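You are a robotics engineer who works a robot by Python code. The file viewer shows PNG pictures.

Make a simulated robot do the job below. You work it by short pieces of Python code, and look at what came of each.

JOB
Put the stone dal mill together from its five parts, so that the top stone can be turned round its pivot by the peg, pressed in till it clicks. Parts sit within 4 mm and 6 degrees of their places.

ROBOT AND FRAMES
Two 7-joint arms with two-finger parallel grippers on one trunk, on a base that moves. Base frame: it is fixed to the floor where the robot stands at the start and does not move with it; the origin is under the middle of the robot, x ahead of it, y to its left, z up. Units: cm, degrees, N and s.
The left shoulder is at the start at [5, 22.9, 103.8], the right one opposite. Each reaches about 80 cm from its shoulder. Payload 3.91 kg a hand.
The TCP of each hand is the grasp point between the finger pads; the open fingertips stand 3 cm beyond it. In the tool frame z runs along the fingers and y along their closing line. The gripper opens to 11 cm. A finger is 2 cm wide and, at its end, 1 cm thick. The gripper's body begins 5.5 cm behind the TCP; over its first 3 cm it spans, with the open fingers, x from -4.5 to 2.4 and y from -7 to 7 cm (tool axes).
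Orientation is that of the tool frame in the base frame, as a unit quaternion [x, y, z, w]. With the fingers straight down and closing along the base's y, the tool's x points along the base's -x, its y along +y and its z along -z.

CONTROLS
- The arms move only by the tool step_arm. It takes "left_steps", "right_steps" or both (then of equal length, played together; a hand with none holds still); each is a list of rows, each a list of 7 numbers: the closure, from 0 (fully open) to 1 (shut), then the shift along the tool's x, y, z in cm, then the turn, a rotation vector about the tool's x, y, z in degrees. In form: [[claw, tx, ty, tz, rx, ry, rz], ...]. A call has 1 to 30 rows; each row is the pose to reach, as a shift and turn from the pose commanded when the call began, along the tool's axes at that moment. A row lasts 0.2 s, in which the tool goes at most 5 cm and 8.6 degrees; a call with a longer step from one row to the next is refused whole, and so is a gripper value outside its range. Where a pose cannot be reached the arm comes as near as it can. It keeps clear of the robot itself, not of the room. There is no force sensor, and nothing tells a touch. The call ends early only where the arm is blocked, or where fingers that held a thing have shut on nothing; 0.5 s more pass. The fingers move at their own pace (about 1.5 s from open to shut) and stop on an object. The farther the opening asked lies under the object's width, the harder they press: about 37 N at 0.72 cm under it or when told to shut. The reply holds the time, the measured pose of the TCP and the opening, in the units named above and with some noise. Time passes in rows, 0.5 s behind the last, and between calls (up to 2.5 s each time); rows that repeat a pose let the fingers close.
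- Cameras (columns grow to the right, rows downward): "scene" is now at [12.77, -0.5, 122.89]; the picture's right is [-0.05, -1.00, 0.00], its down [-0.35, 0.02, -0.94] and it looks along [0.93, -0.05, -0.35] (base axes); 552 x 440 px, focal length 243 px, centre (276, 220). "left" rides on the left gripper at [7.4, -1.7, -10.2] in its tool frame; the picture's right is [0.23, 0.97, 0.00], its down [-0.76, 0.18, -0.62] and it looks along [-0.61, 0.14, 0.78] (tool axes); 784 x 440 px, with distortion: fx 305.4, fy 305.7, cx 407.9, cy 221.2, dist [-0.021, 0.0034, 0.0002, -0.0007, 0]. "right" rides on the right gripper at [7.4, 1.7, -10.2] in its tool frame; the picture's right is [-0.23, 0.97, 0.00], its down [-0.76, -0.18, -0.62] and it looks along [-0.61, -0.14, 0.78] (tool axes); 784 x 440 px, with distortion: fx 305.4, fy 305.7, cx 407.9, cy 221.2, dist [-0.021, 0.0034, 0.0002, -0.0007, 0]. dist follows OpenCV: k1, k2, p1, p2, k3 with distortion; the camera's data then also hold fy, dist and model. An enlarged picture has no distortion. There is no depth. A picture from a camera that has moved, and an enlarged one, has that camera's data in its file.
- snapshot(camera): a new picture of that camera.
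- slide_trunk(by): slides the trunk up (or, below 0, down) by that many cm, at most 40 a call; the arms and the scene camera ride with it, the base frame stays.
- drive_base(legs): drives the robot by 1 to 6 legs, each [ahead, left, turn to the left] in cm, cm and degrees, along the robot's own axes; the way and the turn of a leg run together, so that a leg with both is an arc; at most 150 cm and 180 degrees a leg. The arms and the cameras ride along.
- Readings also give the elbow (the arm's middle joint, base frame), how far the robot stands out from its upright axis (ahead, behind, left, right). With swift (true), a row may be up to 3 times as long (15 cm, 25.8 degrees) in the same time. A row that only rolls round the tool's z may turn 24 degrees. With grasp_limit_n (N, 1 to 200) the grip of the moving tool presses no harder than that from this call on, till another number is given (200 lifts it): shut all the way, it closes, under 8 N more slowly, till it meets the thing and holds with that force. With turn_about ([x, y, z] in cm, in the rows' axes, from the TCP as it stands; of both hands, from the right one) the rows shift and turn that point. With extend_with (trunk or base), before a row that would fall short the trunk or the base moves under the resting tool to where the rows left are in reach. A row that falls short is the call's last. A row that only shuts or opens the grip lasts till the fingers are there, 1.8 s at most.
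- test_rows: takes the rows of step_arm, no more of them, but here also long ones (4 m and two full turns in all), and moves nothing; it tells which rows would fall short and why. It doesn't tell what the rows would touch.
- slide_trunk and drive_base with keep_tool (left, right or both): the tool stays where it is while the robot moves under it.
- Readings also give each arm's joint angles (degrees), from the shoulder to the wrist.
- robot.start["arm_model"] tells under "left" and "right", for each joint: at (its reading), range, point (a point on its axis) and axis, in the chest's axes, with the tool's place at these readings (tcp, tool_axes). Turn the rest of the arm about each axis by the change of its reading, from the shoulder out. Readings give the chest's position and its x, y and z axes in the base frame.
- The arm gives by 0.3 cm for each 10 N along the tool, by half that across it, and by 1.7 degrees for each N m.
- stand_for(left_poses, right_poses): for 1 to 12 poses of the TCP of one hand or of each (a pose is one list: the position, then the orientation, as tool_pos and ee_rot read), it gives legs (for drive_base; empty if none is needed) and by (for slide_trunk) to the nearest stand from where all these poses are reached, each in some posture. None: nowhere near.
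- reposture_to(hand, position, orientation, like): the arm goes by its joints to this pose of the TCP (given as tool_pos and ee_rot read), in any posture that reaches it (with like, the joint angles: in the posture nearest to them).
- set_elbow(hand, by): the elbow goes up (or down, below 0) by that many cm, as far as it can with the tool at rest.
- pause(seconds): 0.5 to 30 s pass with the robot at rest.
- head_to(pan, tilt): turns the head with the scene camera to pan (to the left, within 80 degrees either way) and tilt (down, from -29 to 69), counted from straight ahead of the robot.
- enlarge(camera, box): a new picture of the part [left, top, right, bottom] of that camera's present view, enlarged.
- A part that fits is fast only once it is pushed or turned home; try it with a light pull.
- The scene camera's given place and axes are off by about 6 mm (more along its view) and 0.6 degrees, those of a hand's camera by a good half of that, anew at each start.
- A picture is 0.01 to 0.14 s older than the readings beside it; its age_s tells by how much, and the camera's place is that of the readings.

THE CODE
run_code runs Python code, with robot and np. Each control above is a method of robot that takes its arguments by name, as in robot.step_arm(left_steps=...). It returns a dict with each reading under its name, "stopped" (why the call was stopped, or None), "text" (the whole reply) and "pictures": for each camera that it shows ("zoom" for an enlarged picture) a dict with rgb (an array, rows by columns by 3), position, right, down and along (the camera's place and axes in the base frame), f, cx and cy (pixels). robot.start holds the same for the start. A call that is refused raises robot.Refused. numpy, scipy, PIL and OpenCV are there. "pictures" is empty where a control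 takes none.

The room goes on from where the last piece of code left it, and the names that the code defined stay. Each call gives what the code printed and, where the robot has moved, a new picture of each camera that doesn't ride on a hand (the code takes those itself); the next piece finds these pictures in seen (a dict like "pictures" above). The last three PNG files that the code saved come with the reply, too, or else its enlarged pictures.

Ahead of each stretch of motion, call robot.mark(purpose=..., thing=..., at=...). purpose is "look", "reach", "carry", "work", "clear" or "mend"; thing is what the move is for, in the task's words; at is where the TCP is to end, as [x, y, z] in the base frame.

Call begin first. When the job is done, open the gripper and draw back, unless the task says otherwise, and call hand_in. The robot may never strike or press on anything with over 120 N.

Request:
begin()

```text
The code runs in /workdir/runs/start0.
t: 0.0
left_tool_pos: [49.99, 22.23, 117.28]
left_ee_rot: [0.0, 1.0, 0.0, 0.001]
left_opening: 11.01
left_joint angles: [132.1, 26.7, -103.4, 57.3, -61.2, 115.2, -147.4]
left_elbow: [26.57, 35.2, 122.67]
right_tool_pos: [38.47, -16.21, 118.12]
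right_ee_rot: [-0.001, 1.0, 0.0, 0.0]
right_opening: 11.0
right_joint angles: [136.2, 33.6, -91.9, 85.2, -51.2, 115.2, -120.1]
right_elbow: [23.56, -38.42, 123.23]
trunk travel left (down, up): [-25.8, 24.5]
robot x, y, heading: [0.24, -0.3, -0.4]
stands out: [54.7, 29.5, 41.9, 44.7]
chest position: [-0.11, -0.01, 103.81]
chest axes: [[1.0, 0.0, 0.0], [0.0, 1.0, 0.0], [0.0, 0.0, 1.0]]
head pan, tilt: [-2.9, 20.6]
at 0 s; pictures: scene
```

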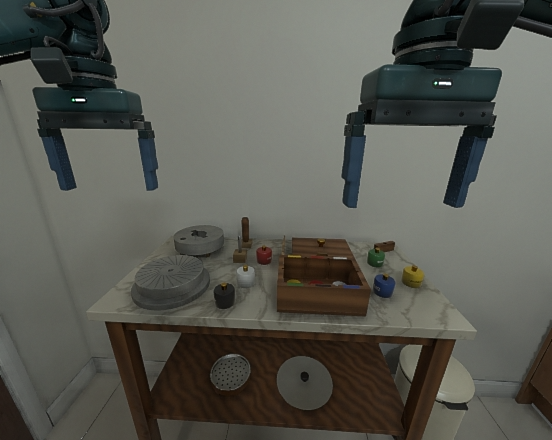

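```python
print(robot.start.keys())
print(robot.start['arm_model'])
p=robot.start['pictures']['scene']
print({k:v for k,v in p.items() if k!='rgb'})
r=robot.enlarge(camera='scene',box=[110,200,290,330])
r=robot.enlarge(camera='scene',box=[270,200,450,330])
```

```text
dict_keys(['stopped', 'text', 't', 'left_tool_pos', 'left_ee_rot', 'left_opening', 'left_joint angles', 'left_elbow', 'right_tool_pos', 'right_ee_rot', 'right_opening', 'right_joint angles', 'right_elbow', 'trunk travel left (down, up)', 'robot x, y, heading', 'stands out', 'chest position', 'chest axes', 'head pan, tilt', 'pictures', 'arm_model'])
{'left': {'at': [132.1, 26.74, -103.38, 57.3, -61.15, 115.16, -147.39], 'range': [[-66.0, 170.0], [-23.0, 147.0], [-147.0, 147.0], [2.0, 144.0], [-164.0, 164.0], [-115.0, 115.0], [-172.0, 172.0]], 'point': [[5.0, 16.46, 0.0], [5.0, 22.9, 0.0], [11.16, 27.08, 5.57], [26.5, 35.11, 18.8], [34.41, 32.12, 23.77], [49.95, 22.17, 32.46], [49.96, 22.17, 26.96]], 'axis': [[0.0, -1.0, 0.0], [-0.6704, 0.0, 0.742], [-0.6626, -0.45, -0.5987], [0.575, 0.2066, -0.7916], [-0.7618, 0.488, -0.4259], [0.5387, 0.8425, 0.0017], [-0.0016, -0.001, 1.0]], 'slides': [False, False, False, False, False, False, False], 'tcp': [49.98, 22.19, 13.46], 'tool_axes': [[-1.0, -0.0002, -0.0016], [-0.0002, 1.0, 0.001], [0.0016, 0.001, -1.0]]}, 'right': {'at': [136.21, 33.64, -91.92, 85.2, -51.16, 115.16, -120.1], 'range': [[-66.0, 170.0], [-23.0, 147.0], [-147.0, 147.0], [2.0, 144.0], [-164.0, 164.0], [-115.0, 115.0], [-172.0, 172.0]], 'point': [[5.0, -16.46, 0.0], [5.0, -22.9, 0.0], [10.36, -28.05, 5.59], [23.67, -38.41, 19.39], [29.11, -32.14, 24.6], [38.37, -16.17, 33.28], [38.37, -16.16, 27.78]], 'axis': [[0.0, -1.0, 0.0], [0.7219, 0.0, -0.692], [0.5761, -0.554, 0.601], [-0.7087, 0.0279, 0.705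], [0.454, 0.7829, 0.4254], [-0.8651, 0.5017, 0.0001], [0.0, 0.0003, -1.0]], 'slides': [False, False, False, False, False, False, False], 'tcp': [38.38, -16.16, 14.28], 'tool_axes': [[-1.0, 0.0002, 0.0], [0.0002, 1.0, 0.0003], [0.0, 0.0003, -1.0]]}}
{'position': array([ 12.77,  -0.5 , 122.89]), 'right': array([-0.0502, -0.9987,  0.    ]), 'down': array([-0.3514,  0.0177, -0.9361]), 'along': array([ 0.9349, -0.047 , -0.3518]), 'f': 243.2, 'cx': 276.0, 'cy': 220.0, 'age_s': 0.037}
at 0 s; pictures: 002_zoom.png, 003_zoom.png
```

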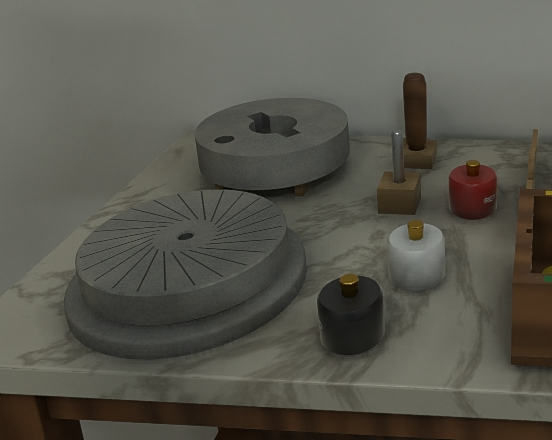

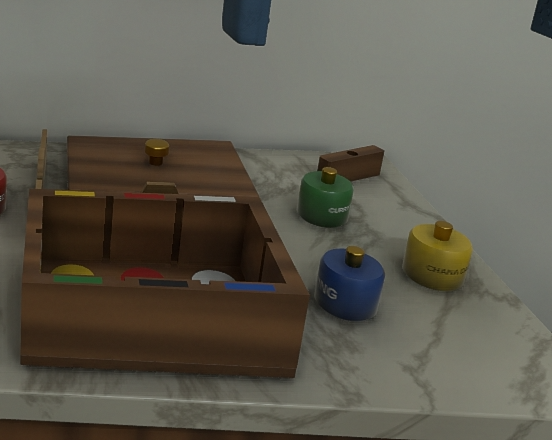

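```python
r=robot.enlarge(camera='scene',box=[165,205,257,278])
r=robot.enlarge(camera='scene',box=[125,240,217,313])
r=robot.enlarge(camera='scene',box=[345,220,437,293])
print({k:v for k,v in r['pictures']['zoom'].items() if k!='rgb'})
```

```text
{'position': array([ 12.77,  -0.5 , 122.89]), 'right': array([-0.0502, -0.9987,  0.    ]), 'down': array([-0.3514,  0.0177, -0.9361]), 'along': array([ 0.9349, -0.047 , -0.3518]), 'f': 1458.9, 'cx': -414.0, 'cy': 1.0, 'age_s': 0.037}
at 0 s; pictures: 004_zoom.png, 005_zoom.png, 006_zoom.png
```

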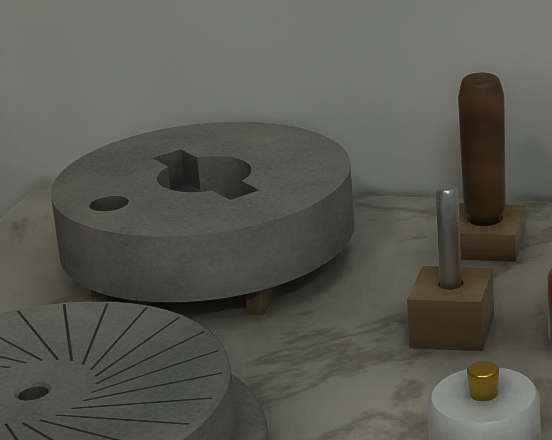

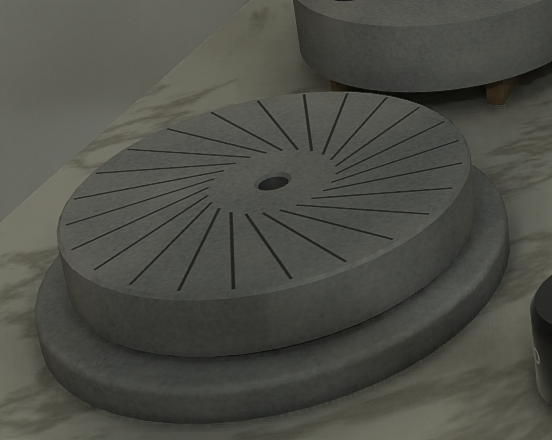

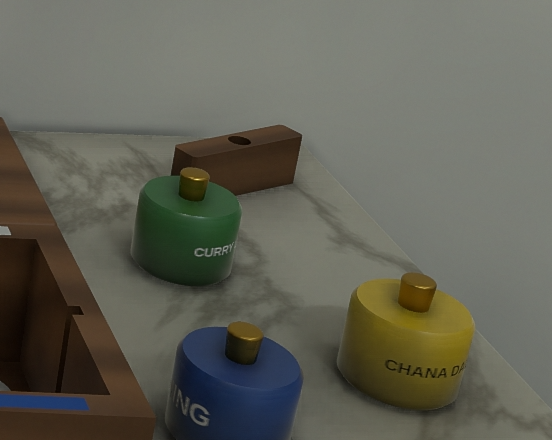

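```python
from PIL import Image
for c in ['left','right']:
    r=robot.snapshot(camera=c)
    p=r['pictures'][c]
    print({k:v for k,v in p.items() if k!='rgb'})
    Image.fromarray(p['rgb']).save(c+'0.png')
    globals()[c+'0']=p
scene0=robot.start['pictures']['scene']
```

```text
{'position': array([ 42.64,  20.4 , 127.42]), 'right': array([-2.268e-01,  9.740e-01, -1.000e-04]), 'down': array([0.7612, 0.1773, 0.6238]), 'along': array([ 0.6076,  0.1413, -0.7815]), 'f': 305.4, 'cx': 407.9, 'cy': 221.2, 'fy': 305.7, 'dist': array([-0.021 ,  0.0034,  0.0002, -0.0007,  0.    ]), 'model': 'radial', 'age_s': 0.042}
{'position': array([ 30.88, -14.43, 128.28]), 'right': array([0.2278, 0.9737, 0.    ]), 'down': array([ 0.7616, -0.1781,  0.6231]), 'along': array([ 0.6067, -0.1419, -0.7822]), 'f': 305.4, 'cx': 407.9, 'cy': 221.2, 'fy': 305.7, 'dist': array([-0.021 ,  0.0034,  0.0002, -0.0007,  0.    ]), 'model': 'radial', 'age_s': 0.049}
at 0 s; pictures: left0.png, right0.png
```

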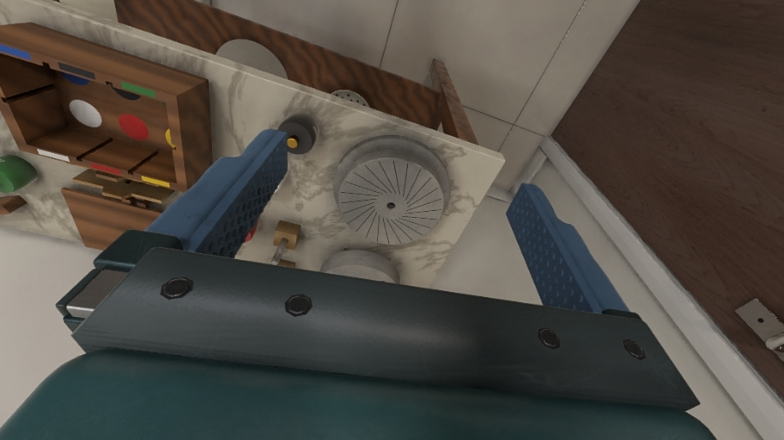

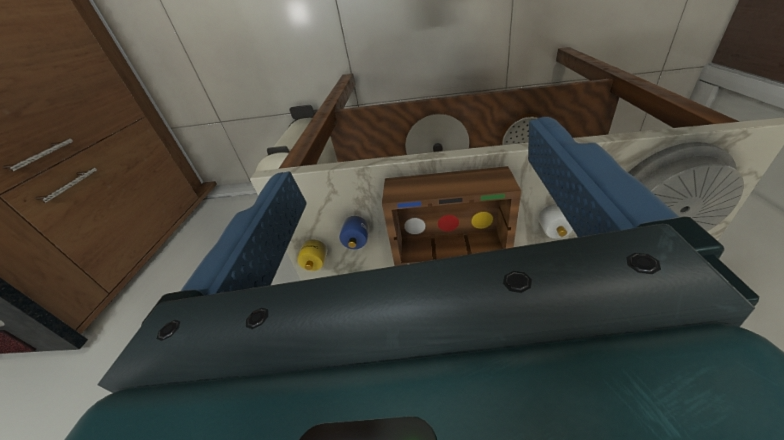

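```python
import cv2
from scipy.spatial.transform import Rotation as R
def ray(p,u,v):
    if 'dist' in p and p.get('dist') is not None:
        K=np.array([[p['f'],0,p['cx']],[0,p.get('fy',p['f']),p['cy']],[0,0,1]])
        x,y=cv2.undistortPoints(np.array([[[u,v]]],float),K,np.array(p['dist']))[0,0]
    else:
        x=(u-p['cx'])/p['f']; y=(v-p['cy'])/p.get('fy',p['f'])
    d=x*np.array(p['right'])+y*np.array(p['down'])+np.array(p['along'])
    return np.array(p['position'],float),d/np.linalg.norm(d)
def onz(p,u,v,z):
    o,d=ray(p,u,v); return o+d*(z-o[2])/d[2]
def tri(*obs):
    A=np.zeros((3,3));b=np.zeros(3);rs=[]
    for p,u,v in obs:
        o,d=ray(p,u,v);M=np.eye(3)-np.outer(d,d);A+=M;b+=M@o;rs.append((o,M))
    X=np.linalg.solve(A,b)
    return X.round(2),[round(float(np.linalg.norm(M@(X-o))),2) for o,M in rs]
def proj(p,X):
    X=np.atleast_2d(np.array(X,float))-np.array(p['position'])
    c=np.stack([X@np.array(p['right']),X@np.array(p['down']),X@np.array(p['along'])],1)
    if 'dist' in p and p.get('dist') is not None:
        K=np.array([[p['f'],0,p['cx']],[0,p.get('fy',p['f']),p['cy']],[0,0,1]])
        return cv2.projectPoints(c,np.zeros(3),np.zeros(3),K,np.array(p['dist']))[0][:,0]
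    return np.stack([p['cx']+p['f']*c[:,0]/c[:,2],p['cy']+p.get('fy',p['f'])*c[:,1]/c[:,2]],1)
def zoom(c,box):
    return robot.enlarge(camera=c,box=[int(b) for b in box])['pictures']['zoom']
def info(p): print({k:v for k,v in p.items() if k!='rgb'}, p['rgb'].shape)
sA=zoom('scene',[165,205,257,278]); sB=zoom('scene',[125,240,217,313]); sC=zoom('scene',[345,220,437,293])
lA=zoom('left',[270,130,510,265]); info(lA)
lB=zoom('left',[250,190,420,285])
rA=zoom('right',[600,130,784,233])
```

```text
{'position': array([ 42.64,  20.4 , 127.42]), 'right': array([-2.268e-01,  9.740e-01, -1.000e-04]), 'down': array([0.7612, 0.1773, 0.6238]), 'along': array([ 0.6076,  0.1413, -0.7815]), 'f': 992.5, 'cx': 450.4, 'cy': 299.1, 'age_s': 0.042} (443, 784, 3)
at 0 s; pictures: 012_zoom.png, 013_zoom.png, 014_zoom.png
```

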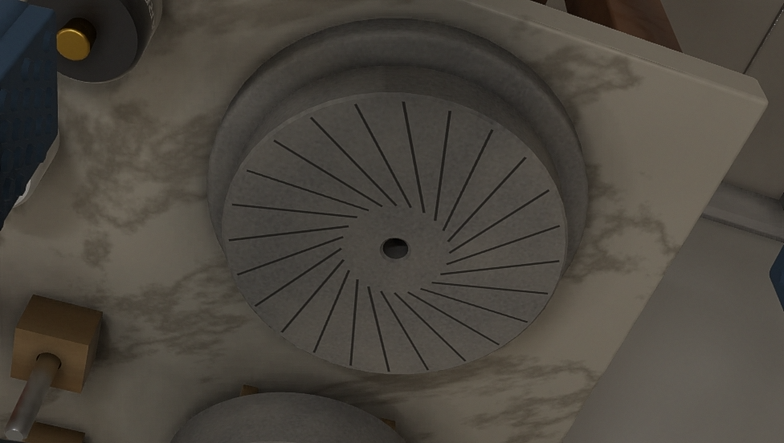

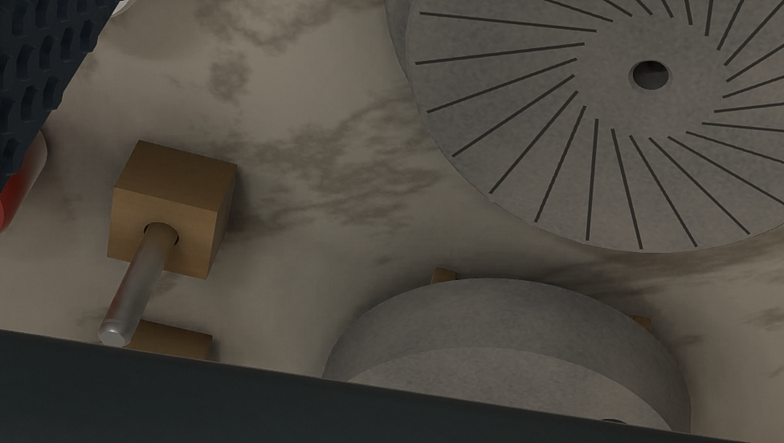

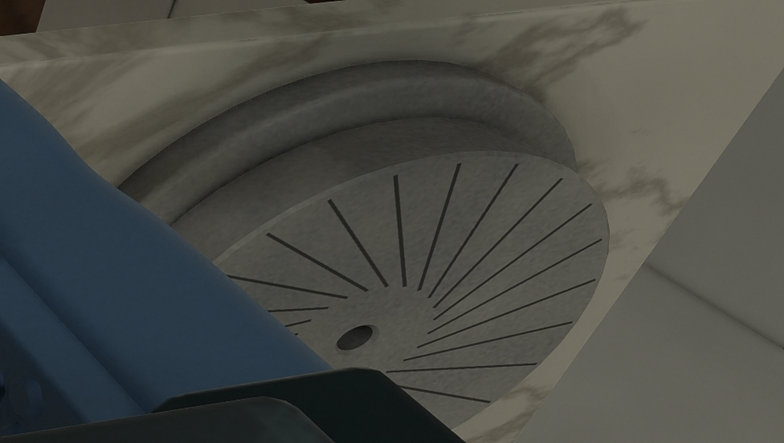

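```python
print('hole',tri((sB,273,182),(lA,395.5,248.5),(rA,355,337.5)), tri((sB,273,182),(lA,395.5,248.5)), tri((lA,395.5,248.5),(rA,355,337.5)))
print('pin top',tri((sA,447,188),(lB,114,335)))
print('block near-left-top',tri((sA,408,299),(lB,217,212)))
print('block near-right-top',tri((sA,482,303),(lB,114,187)))
print('block near-left-bot',tri((sA,411,347),(lB,237,165)))
print('block near-right-bot',tri((sA,481,350),(lB,140,141)))
print('block far-left-top',tri((sA,423,266),(lB,207,278)))
print('block far-right-top',tri((sA,494,268),(lB,108,256)))
print('table corner',tri((scene0,87,312),(left0,503,156)))
```

```text
hole (array([71.08, 24.65, 87.12]), [0.52, 0.48, 0.15]) (array([70.88, 24.63, 87.39]), [0.49, 0.49]) (array([71.03, 24.31, 87.34]), [0.22, 0.22])
pin top (array([84.14,  7.24, 91.16]), [0.5, 0.5])
block near-left-top (array([82.58,  9.4 , 85.45]), [0.56, 0.56])
block near-right-top (array([82.27,  5.46, 85.3 ]), [0.59, 0.59])
block near-left-bot (array([82.58,  9.41, 82.52]), [0.58, 0.58])
block near-right-bot (array([82.11,  5.59, 82.55]), [0.61, 0.61])
block far-left-top (array([86.36,  9.02, 85.46]), [0.56, 0.56])
block far-right-top (array([86.08,  5.07, 85.38]), [0.56, 0.56])
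table corner (array([60.49, 40.6 , 83.03]), [0.5, 0.5])
at 0 s; pictures: none, as the robot has not moved
```

```python
def show(p,name,box=None,s=2,gamma=0.7,grid=None,pts=None):
    im=p['rgb'].astype(float)/255
    x0,y0=0,0
    if box is not None:
        x0,y0,x1,y1=box; im=im[y0:y1,x0:x1]
    im=(np.clip(im/np.percentile(im,99.5),0,1)**gamma*255).astype(np.uint8)
    im=cv2.resize(im,None,fx=s,fy=s,interpolation=cv2.INTER_CUBIC)
    if grid:
        H,W=im.shape[:2]
        for gx in range((x0//grid+1)*grid,x0+int(W/s),grid):
            X=int(round((gx-x0+.5)*s-.5));cv2.line(im,(X,0),(X,8),(255,255,0),1);cv2.putText(im,str(gx),(X-12,20),0,0.4,(255,255,0),1)
        for gy in range((y0//grid+1)*grid,y0+int(H/s),grid):
            Y=int(round((gy-y0+.5)*s-.5));cv2.line(im,(0,Y),(8,Y),(255,255,0),1);cv2.putText(im,str(gy),(10,Y+4),0,0.4,(255,255,0),1)
    if pts is not None:
        for u,v in pts:
            cv2.circle(im,(int(round((u-x0+.5)*s-.5)),int(round((v-y0+.5)*s-.5))),1,(255,0,0),-1)
    Image.fromarray(im).save(name)
show(sA,'a.png',[30,100,380,340],3,grid=20)
show(sC,'b.png',[150,100,330,220],5,grid=20)
show(sA,'c.png',[390,50,552,360],3,grid=20)
```

```text
at 0 s; pictures: a.png, b.png, c.png
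```

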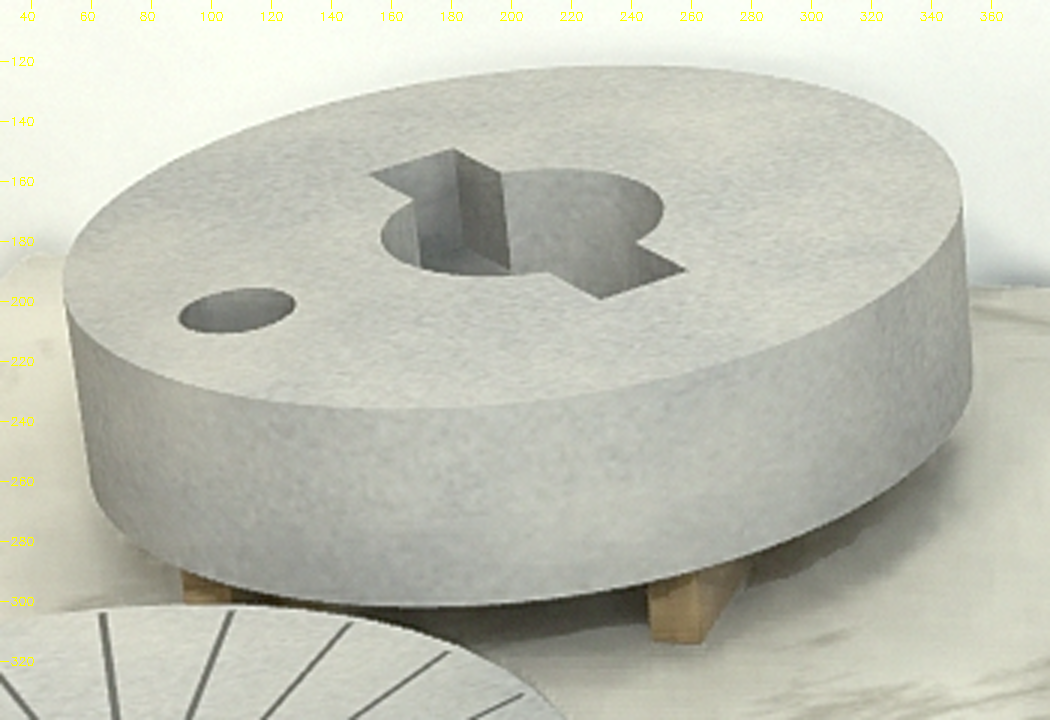

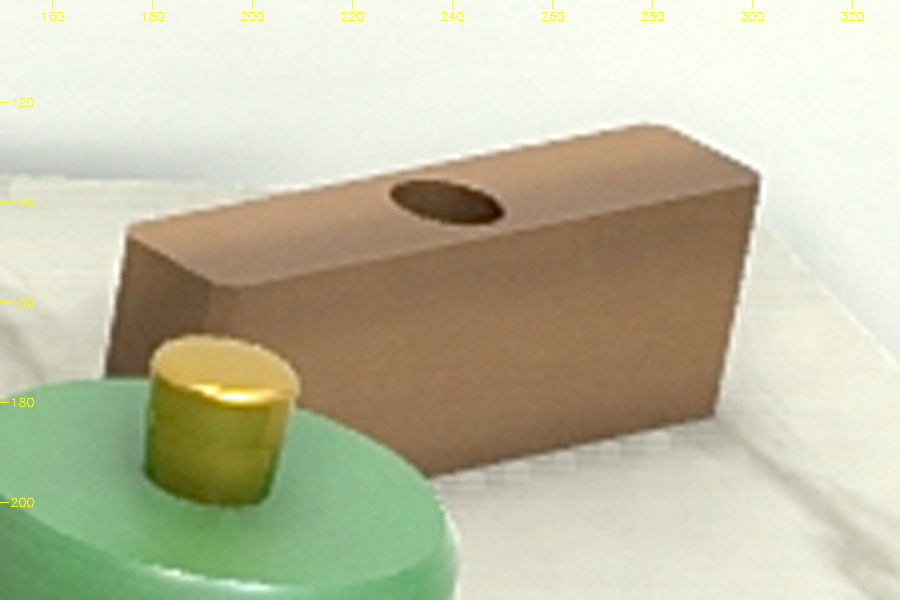

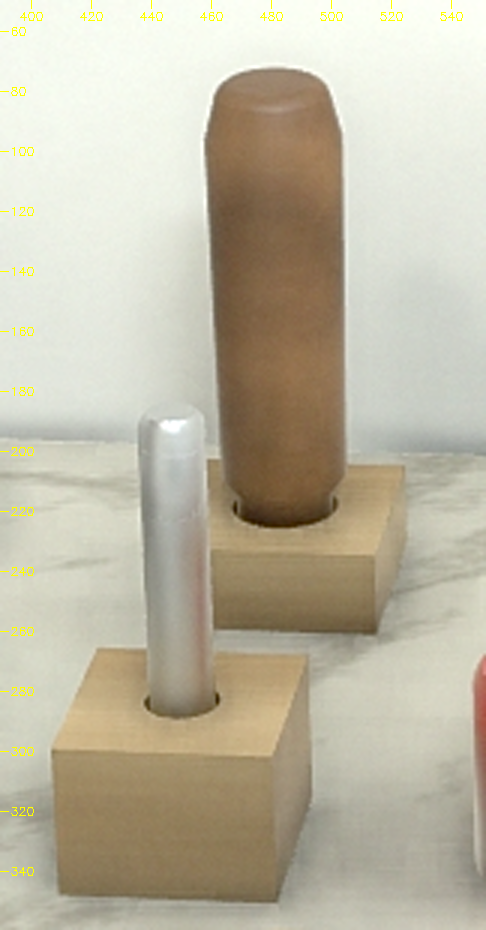

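```python
from scipy.optimize import least_squares
np.set_printoptions(precision=2,suppress=True,linewidth=150)
def circ(P):
    P=np.array(P)[:,:2];A=np.c_[2*P,np.ones(len(P))];s=np.linalg.lstsq(A,(P**2).sum(1),rcond=None)[0]
    r=np.sqrt(s[2]+s[0]**2+s[1]**2);return s[:2],round(r,2),round(np.std(np.linalg.norm(P-s[:2],axis=1)),3)
def c2(pts,x0,y0,s): return [((u+.5)/s-.5+x0,(v+.5)/s-.5+y0) for u,v in pts]
zt=82.5
top=c2([(64,285),(130,195),(330,103),(630,66),(860,98),(960,190),(900,280),(700,362),(400,408),(170,380)],30,100,3)
bot=c2([(93,490),(180,570),(430,606),(650,582),(850,510),(968,405)],30,100,3)
eye=c2([(381,235),(412,203),(501,173),(570,168),(640,182),(664,208),(636,243),(549,272),(480,275),(410,262)],30,100,3)
ph=c2([(179,318),(237,289),(296,302),(238,332),(205,332),(270,288)],30,100,3)
slot=c2([(369,174),(454,149),(687,270),(601,299)],30,100,3)
print('rail',[onz(sA,*q,zt) for q in c2([(652,641),(703,643)],30,100,3)])
for z in [83.5,84,84.5]: print(z,'bot',circ([onz(sA,*q,z) for q in bot]))
for z in [87.5,88,88.5,89]:
    print(z,'top',circ([onz(sA,*q,z) for q in top]),'eye',circ([onz(sA,*q,z) for q in eye]),'ph',circ([onz(sA,*q,z) for q in ph]))
S=np.array([onz(sA,*q,88.2) for q in slot]);print(S,np.linalg.norm(S-np.roll(S,1,0),axis=1))
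b=c2([(714,415),(760,178),(655,123),(127,228),(222,288),(447,202)],150,100,5)
B0=onz(sC,*b[0],zt);print(B0)
for z in [85.5,86,86.5]:
    B=np.array([onz(sC,*q,z) for q in b[1:]]);print(B,np.linalg.norm(B[:4]-np.roll(B[:4],1,0),axis=1))
g=c2([(376,633),(375,556),(405,465),(285,508),(273,88),(205,150),(343,150),(171,415),(183,703),(143,560),(210,560)],390,50,3)
print(onz(sA,*g[0],zt))
for z in [84,84.5]: print([onz(sA,*q,z) for q in g[1:4]])
for z in [93,94,95]: print(onz(sA,*g[4],z))
print(onz(sA,*g[5],92.5),onz(sA,*g[6],92.5))
print(onz(sA,*g[7],91.3),onz(sA,*g[8],85.4),onz(sA,*g[9],88.4),onz(sA,*g[10],88.4))
bed=[(58,237),(100,165),(200,118),(345,92),(440,115),(470,165),(430,215),(340,265),(200,298),(100,285)]
print(circ([onz(sB,*q,87.3) for q in bed]))
```

```text
rail [array([85.94, 19.31, 82.5 ]), array([85.82, 18.34, 82.5 ])]
83.5 bot (array([94.2, 23.1]), np.float64(8.61), np.float64(0.041))
84 bot (array([93.17, 22.8 ]), np.float64(8.5), np.float64(0.04))
84.5 bot (array([92.13, 22.5 ]), np.float64(8.4), np.float64(0.04))
87.5 top (array([94.2 , 23.15]), np.float64(8.47), np.float64(0.104)) eye (array([94.21, 23.09]), np.float64(2.68), np.float64(0.05)) ph (array([90.21, 27.54]), np.float64(1.04), np.float64(0.013))
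88 top (array([93.05, 22.81]), np.float64(8.35), np.float64(0.102)) eye (array([93.06, 22.76]), np.float64(2.64), np.float64(0.05)) ph (array([89.12, 27.14]), np.float64(1.02), np.float64(0.013))
88.5 top (array([91.9 , 22.48]), np.float64(8.23), np.float64(0.101)) eye (array([91.91, 22.43]), np.float64(2.61), np.float64(0.049)) ph (array([88.02, 26.75]), np.float64(1.01), np.float64(0.013))
89 top (array([90.75, 22.14]), np.float64(8.11), np.float64(0.099)) eye (array([90.76, 22.09]), np.float64(2.57), np.float64(0.048)) ph (array([86.93, 26.35]), np.float64(0.99), np.float64(0.013))
[[95.1  26.33 88.2 ]
 [96.33 24.96 88.2 ]
 [90.08 18.97 88.2 ]
 [88.83 20.31 88.2 ]] [8.69 1.84 8.65 1.83]
[ 87.53 -46.07  82.5 ]
[[ 87.73 -46.2   85.5 ]
 [ 89.25 -45.71  85.5 ]
 [ 86.81 -38.24  85.5 ]
 [ 85.26 -38.66  85.5 ]
 [ 87.29 -42.24  85.5 ]] [7.94 1.6  7.86 1.61]
[[ 86.73 -45.59  86.  ]
 [ 88.23 -45.11  86.  ]
 [ 85.82 -37.73  86.  ]
 [ 84.29 -38.15  86.  ]
 [ 86.3  -41.68  86.  ]] [7.83 1.58 7.76 1.59]
[[ 85.73 -44.98  86.5 ]
 [ 87.21 -44.5   86.5 ]
 [ 84.83 -37.23  86.5 ]
 [ 83.32 -37.64  86.5 ]
 [ 85.3  -41.13  86.5 ]] [7.72 1.55 7.65 1.57]
[91.61  4.62 82.5 ]
[array([92.04,  4.61, 84.  ]), array([96.31,  4.18, 84.  ]), array([94.35,  6.55, 84.  ])]
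[array([91.02,  4.54, 84.5 ]), array([95.24,  4.12, 84.5 ]), array([93.31,  6.46, 84.5 ])]
[94.78  6.43 93.  ]
[92.04  6.19 94.  ]
[89.3   5.96 95.  ]
[92.71  7.62 92.5 ] [92.57  4.94 92.5 ]
[82.89  7.46 91.3 ] [83.38  7.6  85.4 ] [83.12  8.13 88.4 ] [83.06  6.94 88.4 ]
(array([70.47, 25.04]), np.float64(8.35), np.float64(0.141))
at 0 s; pictures: none, as the robot has not moved
```

```python
fR=zoom('scene',[300,110,430,214]); show(fR,'a.png',None,2,grid=20)
fL=zoom('scene',[25,90,175,210]); show(fL,'b.png',None,2,grid=20)
for q in [(87,311),(477,332),(280,323)]: print(onz(scene0,*q,82.5))
for q in [(251,177),(500,146),(780,121)]: print(onz(right0,*q,82.5))
print('legs',onz(right0,349,74,0),onz(right0,560,47,0),onz(left0,436,59,0))
def Q(yaw,tilt=0):
    return R.from_euler('z',yaw,degrees=True)*R.from_euler('y',-tilt,degrees=True)*R.from_quat([0,1,0,0])
def pose(p,r): return [float(x) for x in p]+[float(x) for x in r.as_quat()]
print(Q(0,20).apply([0,0,1]))
print(robot.stand_for(left_poses=[pose([84,7.3,91],Q(-20)),pose([71,24.6,93],Q(-20)),pose([90,27.5,87.5],Q(20)),pose([93,6.4,92],Q(-15))],right_poses=[pose([87.3,-42.2,87],Q(-60)),pose([71,24.6,94],Q(30))])['text'])
```

```text
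[61.23 41.83 82.5 ]
[ 50.51 -45.09  82.5 ]
[55.16 -3.52 82.5 ]
[ 50.73 -46.88  82.5 ]
[54.73 -4.8  82.5 ]
[60.19 38.13 82.5 ]
legs [ 53.82 -43.34   0.  ] [62.59 36.37  0.  ] [63.23 36.06  0.  ]
[ 0.34  0.   -0.94]
legs: None
by: None
at 0 s; pictures: scene, a.png, b.png
```

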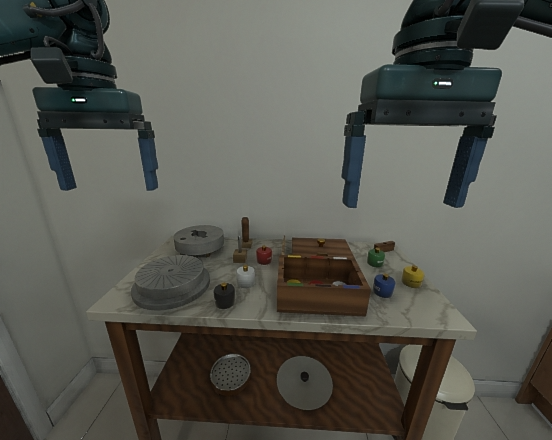

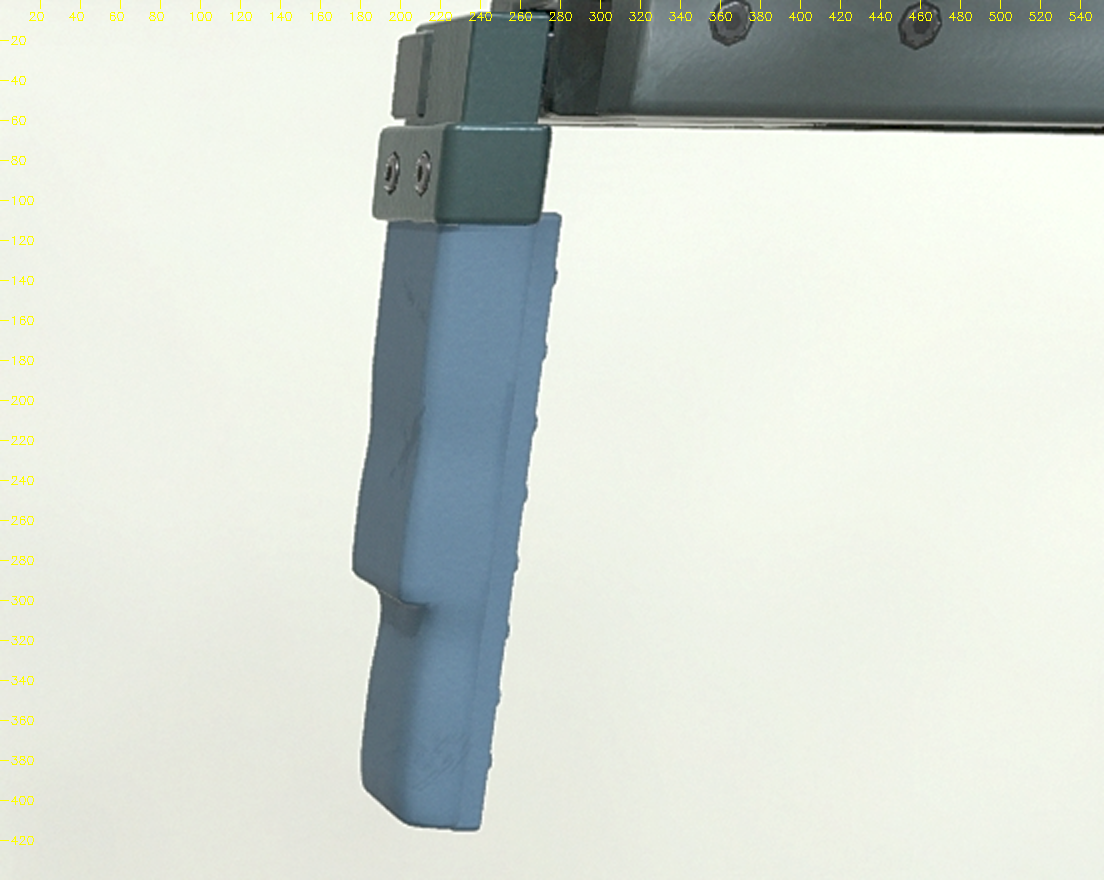

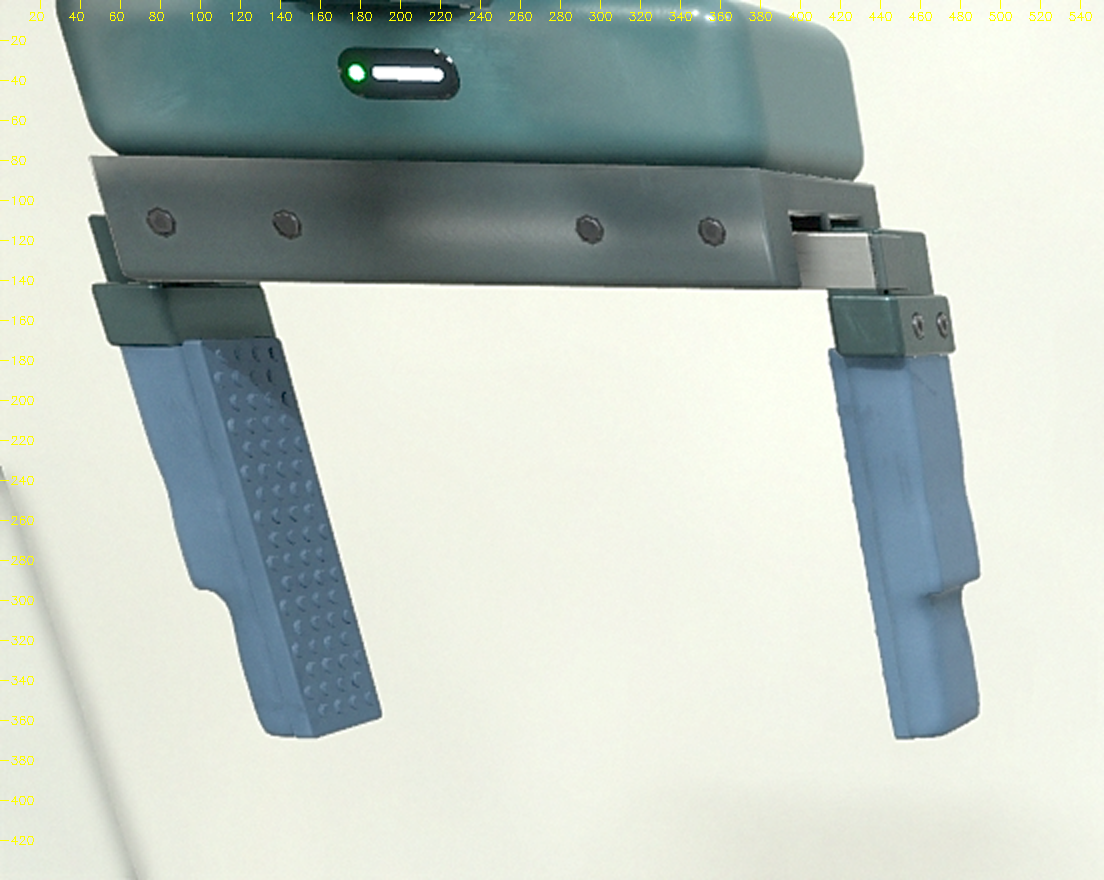

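```python
fR2=zoom('scene',[420,130,530,218])
sD=zoom('scene',[255,225,375,321]); sE=zoom('scene',[75,270,167,343]); sF=zoom('scene',[400,280,492,353])
rB=zoom('right',[370,155,540,251]); lC=zoom('left',[0,10,240,145]); lD=zoom('left',[20,110,260,245]); rC=zoom('right',[230,150,400,246])
st0=robot.start
robot.mark(purpose='look',thing='table and base',at=[float(x) for x in st0['left_tool_pos']])
r=robot.head_to(pan=5,tilt=48)
print(r['text'])
```

```text
t: 1.3
left_tool_pos: [49.99, 22.23, 117.28]
left_ee_rot: [0.0, 1.0, 0.0, 0.001]
left_opening: 11.01
left_joint angles: [132.1, 26.7, -103.4, 57.3, -61.2, 115.2, -147.4]
left_elbow: [26.57, 35.2, 122.67]
right_tool_pos: [38.47, -16.21, 118.12]
right_ee_rot: [-0.001, 1.0, 0.0, 0.0]
right_opening: 11.0
right_joint angles: [136.2, 33.6, -91.9, 85.2, -51.2, 115.2, -120.1]
right_elbow: [23.56, -38.42, 123.23]
trunk travel left (down, up): [-25.8, 24.5]
robot x, y, heading: [0.24, -0.3, -0.4]
stands out: [54.7, 29.5, 41.9, 44.7]
chest position: [-0.11, -0.01, 103.81]
chest axes: [[1.0, 0.0, 0.0], [0.0, 1.0, 0.0], [0.0, 0.0, 1.0]]
head pan, tilt: [4.9, 47.9]
at 1 s; pictures: scene, 024_zoom.png, 025_zoom.png, 026_zoom.png
```

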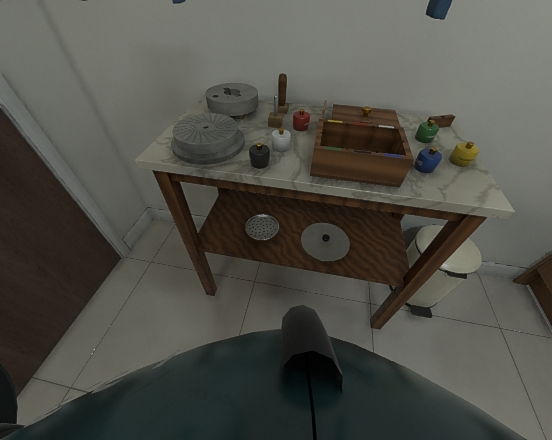

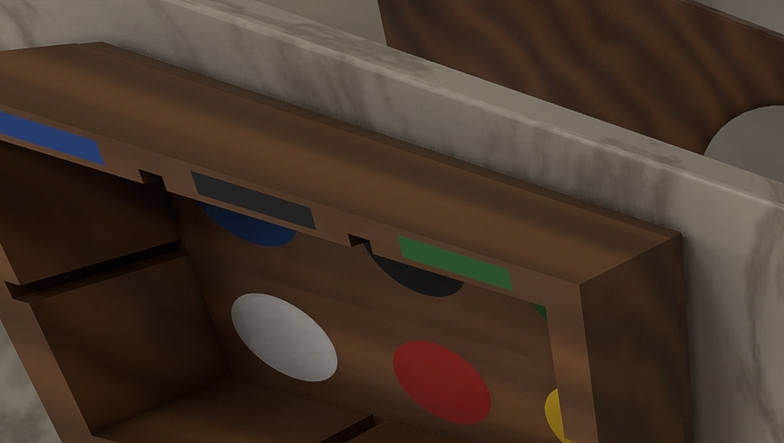

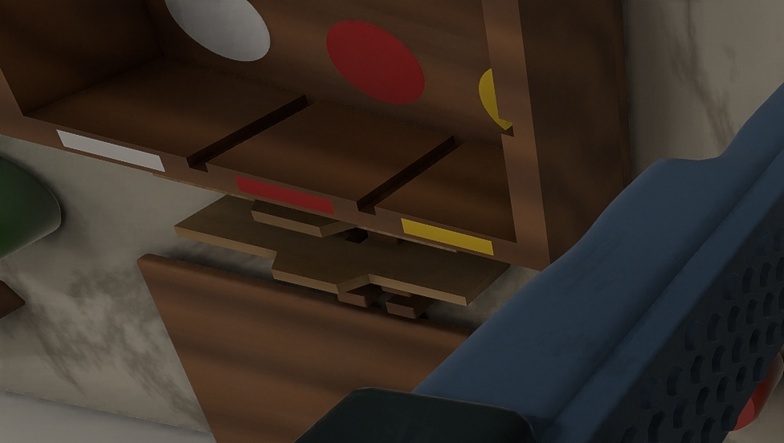

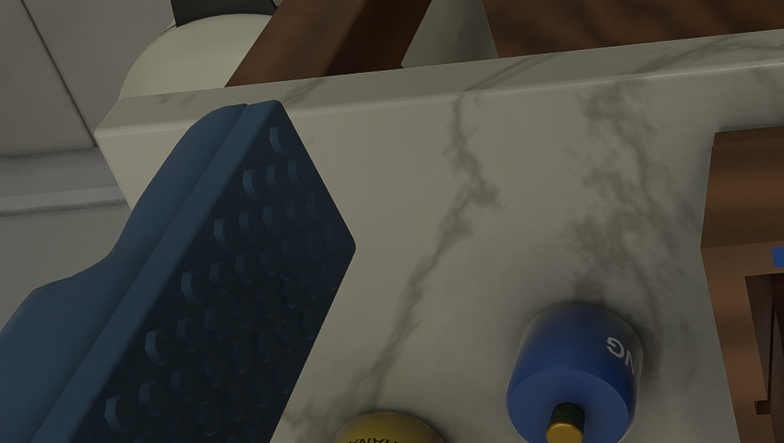

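```python
from scipy.spatial.transform import Slerp
from scipy.interpolate import BSpline
last=r
scene1=seen['scene']
print('shelf',[onz(scene1,200,249,z) for z in (30,35,40,45)])
s1A=zoom('scene',[200,65,292,138]); s1B=zoom('scene',[165,100,257,173]); s1C=zoom('scene',[400,100,492,173])
claw={'left':0.0,'right':0.0}
def cur(h): return np.array(last[h+'_tool_pos'],float),R.from_quat(last[h+'_ee_rot'])
def cl(o): return float(np.clip(1-o/11.0,0,1))
def brief(h='left'):
    p,q=cur(h); z=q.apply([0,0,1]); y=q.apply([0,1,0])
    print('t',last['t'],h,p,'yaw %.1f'%(np.degrees(np.arctan2(-y[0],y[1]))),'z-lean deg',np.degrees(z[:2]),'open',last[h+'_opening'],'J',last[h+'_joint angles'],'chest',last['chest position'],'stop',last['stopped'])
def path(pts,rad=4.0):
    pts=[np.array(p,float) for p in pts];out=[pts[0]]
    for i in range(1,len(pts)-1):
        a,b,c=pts[i-1],pts[i],pts[i+1]
        la,lc=np.linalg.norm(a-b),np.linalg.norm(c-b)
        A=b+(a-b)/la*min(rad,la/2);C=b+(c-b)/lc*min(rad,lc/2)
        out+=[(1-t)**2*A+2*t*(1-t)*b+t*t*C for t in np.linspace(0,1,12)]
    out.append(pts[-1]);out=np.array(out)
    s=np.r_[0,np.cumsum(np.linalg.norm(np.diff(out,axis=0),axis=1))]
    return out,s
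def rows(h,pts,rot=None,opening=None,speed=14,n=None,rad=4.0,rspan=(0,1),gspan=(0,1),start=None):
    p0,q0=cur(h) if start is None else start
    P,s=path([p0]+list(pts),rad)
    rv=np.zeros(3) if rot is None else (q0.inv()*rot).as_rotvec(degrees=True)
    if n is None:
        n=int(np.ceil(max(s[-1]/speed/0.2,np.linalg.norm(rv)/5.0/(rspan[1]-rspan[0]),2)));n=min(n,30)
    c0=claw[h];c1=c0 if opening is None else cl(opening)
    out=[]
    for i in range(1,n+1):
        t=i/n;u=3*t*t-2*t**3
        p=np.array([np.interp(u*s[-1],s,P[:,k]) for k in range(3)])
        ur=np.clip((u-rspan[0])/(rspan[1]-rspan[0]),0,1);ug=np.clip((u-gspan[0])/(gspan[1]-gspan[0]),0,1)
        out.append([float(c0+(c1-c0)*ug)]+[float(x) for x in q0.inv().apply(p-p0)]+[float(x) for x in rv*ur])
    return out
def run(h,rw,**kw):
    global last
    last=robot.step_arm(**{h+'_steps':rw},**kw);claw[h]=rw[-1][0];brief(h)
def snap(c,name=None):
    p=robot.snapshot(camera=c)['pictures'][c]
    if name: Image.fromarray(p['rgb']).save(name)
    return p
rw=rows('left',[[51,14,104]],Q(96),opening=5)
print(len(rw),robot.test_rows(left_steps=rw)['text'])
```

```text
shelf [array([70.64, 39.6 , 30.  ]), array([67.28, 37.41, 35.  ]), array([63.92, 35.21, 40.  ]), array([60.56, 33.01, 45.  ])]
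20 every row is in reach
at 1 s; pictures: scene, 029_zoom.png, 030_zoom.png, 031_zoom.png
```

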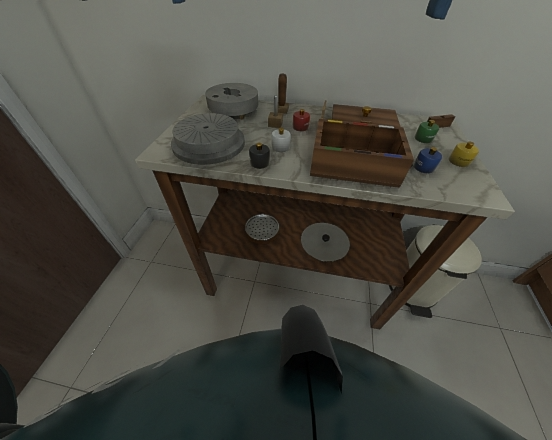

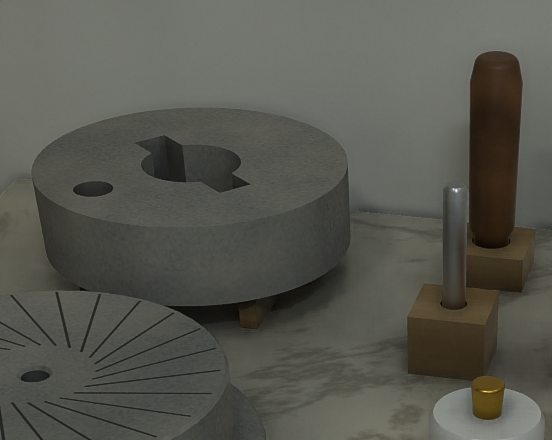

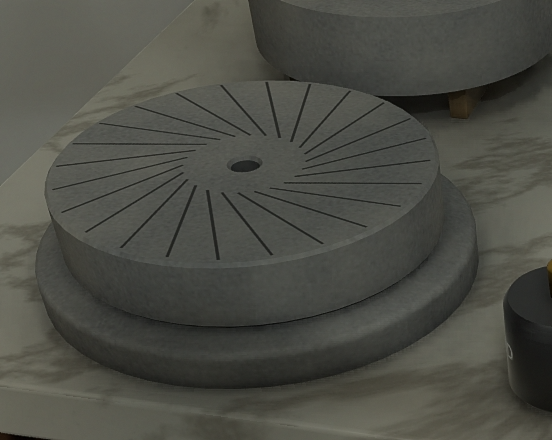

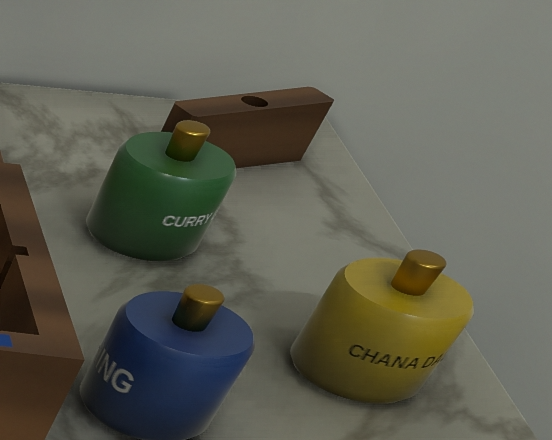

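```python
robot.mark(purpose='reach',thing='pivot pin',at=[51,14,104])
run('left',rw)
print(last['text'])
L1=snap('left','a.png'); stL1=last
```

```text
t 5.7 left [ 50.98  13.95 103.9 ] yaw 96.0 z-lean deg [ 0.26 -0.23] open 5.19 J [132.1, 21.9, -122.7, 76.0, -49.5, 87.8, -42.2] chest [-0.12, -0.0, 103.81] stop None
t: 5.7
left_tool_pos: [50.98, 13.95, 103.9]
left_ee_rot: [0.743, -0.669, 0.003, 0.0]
left_opening: 5.19
left_joint angles: [132.1, 21.9, -122.7, 76.0, -49.5, 87.8, -42.2]
left_elbow: [27.22, 32.85, 122.53]
right_tool_pos: [38.46, -16.19, 118.13]
right_ee_rot: [-0.001, 1.0, 0.0, 0.0]
right_opening: 11.0
right_joint angles: [136.2, 33.6, -91.9, 85.2, -51.2, 115.2, -120.1]
right_elbow: [23.56, -38.42, 123.23]
left joints allow a turn about the tool's z of: [140.0, -220.0]
trunk travel left (down, up): [-25.8, 24.5]
robot x, y, heading: [0.24, -0.3, -0.4]
stands out: [56.8, 29.5, 40.4, 44.7]
chest position: [-0.12, -0.0, 103.81]
chest axes: [[1.0, 0.0, 0.0001], [0.0, 1.0, -0.0002], [-0.0001, 0.0002, 1.0]]
head pan, tilt: [4.9, 47.9]
at 6 s; pictures: scene, a.png
```

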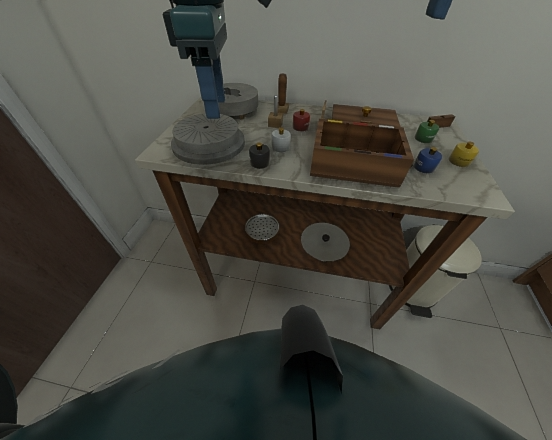

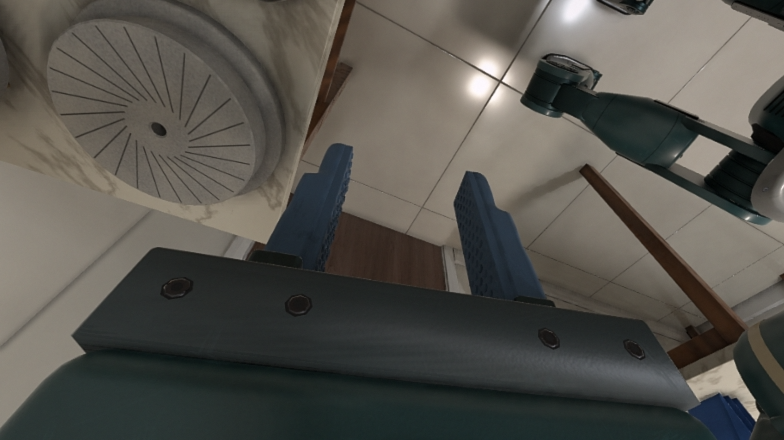

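```python
L1a=zoom('left',[30,0,330,230]); L1h=zoom('left',[95,92,226,166]); L1f=zoom('left',[290,120,540,260])
z=zoom('left',[490,0,784,240]); show(z,'a.png',None,1.5,grid=50)
print('toe',onz(L1,525,100,3),onz(L1,543,58,3),'heel',onz(L1,600,78,3))
for q in [(750,112),(753,185),(722,0),(680,160),(600,92)]:
    o,d=ray(L1,*q); print(q,[o+d*(y-o[1])/d[1] for y in (8,12,16,20)])
print(tri((lA,395.5,248.5),(L1,158.5,129)))
show(L1h,'b.png',None,1.5,grid=50)
for q in [(300,306),(270,331)]:
    o,d=ray(scene1,*q);print([o+d*t for t in (5,10,15,20,25)])
```

```text
toe [ 3.31 24.5   3.  ] [ 5.1  10.82  3.  ] heel [-16.92   9.44   3.  ]
(750, 112) [array([ 73.67,   8.  , 131.44]), array([147.68,  12.  , 194.27]), array([221.69,  16.  , 257.1 ]), array([295.7 ,  20.  , 319.93])]
(753, 185) [array([ 41.11,   8.  , 105.85]), array([-3.31, 12.  , 75.61]), array([-47.73,  16.  ,  45.38]), array([-92.15,  20.  ,  15.15])]
(722, 0) [array([ 56.86,   8.  , 118.54]), array([ 69.73,  12.  , 134.45]), array([ 82.61,  16.  , 150.36]), array([ 95.48,  20.  , 166.27])]
(680, 160) [array([ 45.19,   8.  , 106.79]), array([15.62, 12.  , 80.01]), array([-13.94,  16.  ,  53.22]), array([-43.51,  20.  ,  26.44])]
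(600, 92) [array([40.46,  8.  , 94.69]), array([-6.29, 12.  , 23.9 ]), array([-53.04,  16.  , -46.89]), array([ -99.79,   20.  , -117.68])]
(array([71.28, 24.26, 87.45]), [0.06, 0.06])
[array([ 13.13,   0.41, 113.88]), array([ 15.07,   0.12, 109.29]), array([ 17.02,  -0.18, 104.69]), array([ 18.96,  -0.48, 100.1 ]), array([20.91, -0.77, 95.5 ])]
[array([ 12.67,   0.95, 113.71]), array([ 14.16,   1.19, 108.95]), array([ 15.65,   1.43, 104.18]), array([17.15,  1.68, 99.41]), array([18.64,  1.92, 94.65])]
at 6 s; pictures: a.png, b.png
```

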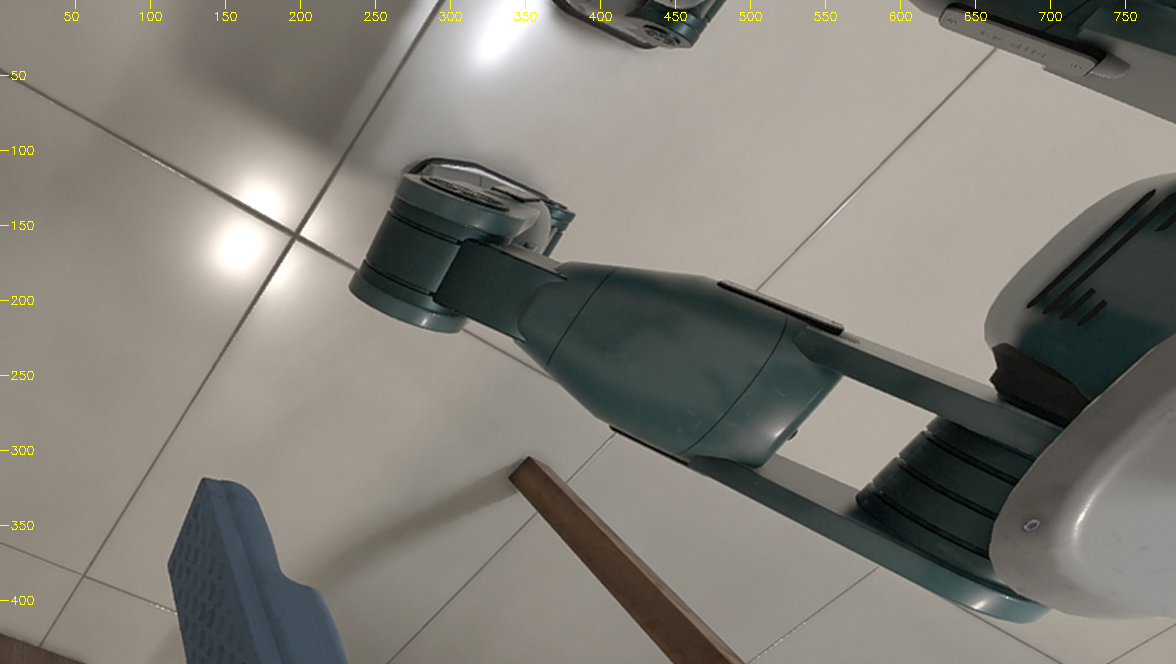

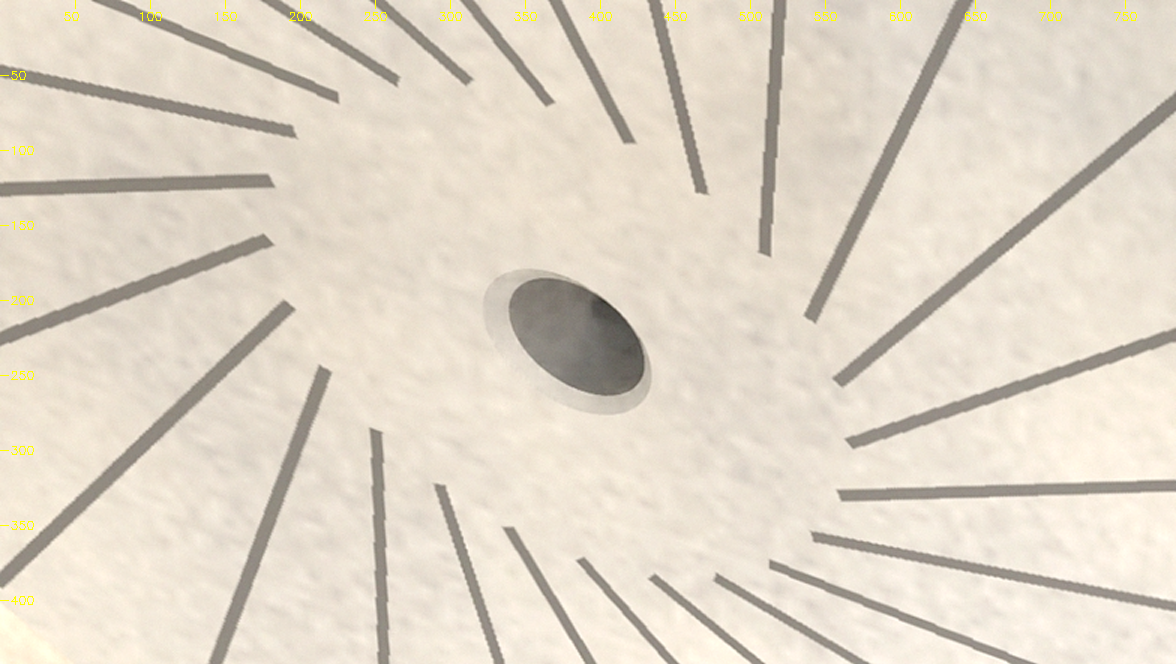

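```python
s1F=zoom('scene',[165,45,257,125])
print('wall',onz(scene1,122,258,0),onz(scene1,153,219,0),onz(scene1,515,280,0))
robot.mark(purpose='reach',thing='pivot pin',at=[84,13,112])
last=robot.slide_trunk(by=8);brief()
L2=snap('left','a.png'); L2a=zoom('left',[90,0,350,190]); stL2=last
o,d=ray(L2,525,100)
print(last['text'])
```

```text
wall [80.78 95.63  0.  ] [111.64  90.72   0.  ] [  85.56 -121.63    0.  ]
t 7.2 left [ 51.11  14.06 111.8 ] yaw 96.0 z-lean deg [-0.08 -0.09] open 5.19 J [132.4, 21.5, -123.8, 75.7, -48.7, 87.5, -42.7] chest [0.03, -0.01, 111.75] stop None
t: 7.2
left_tool_pos: [51.11, 14.06, 111.8]
left_ee_rot: [0.743, -0.669, 0.0, 0.001]
left_opening: 5.19
left_joint angles: [132.4, 21.5, -123.8, 75.7, -48.7, 87.5, -42.7]
left_elbow: [27.42, 32.89, 130.64]
right_tool_pos: [38.46, -16.26, 126.12]
right_ee_rot: [0.0, 1.0, 0.0, 0.0]
right_opening: 11.0
right_joint angles: [136.2, 33.7, -92.0, 85.2, -51.1, 115.1, -120.1]
right_elbow: [23.96, -38.2, 131.04]
trunk travel left (down, up): [-33.8, 16.5]
robot x, y, heading: [0.24, -0.3, -0.4]
stands out: [56.9, 29.5, 40.2, 44.8]
chest position: [0.03, -0.01, 111.75]
chest axes: [[1.0, 0.0, -0.0003], [0.0, 1.0, 0.0], [0.0003, 0.0, 1.0]]
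head pan, tilt: [4.9, 47.9]
at 7 s; pictures: scene, a.png
```

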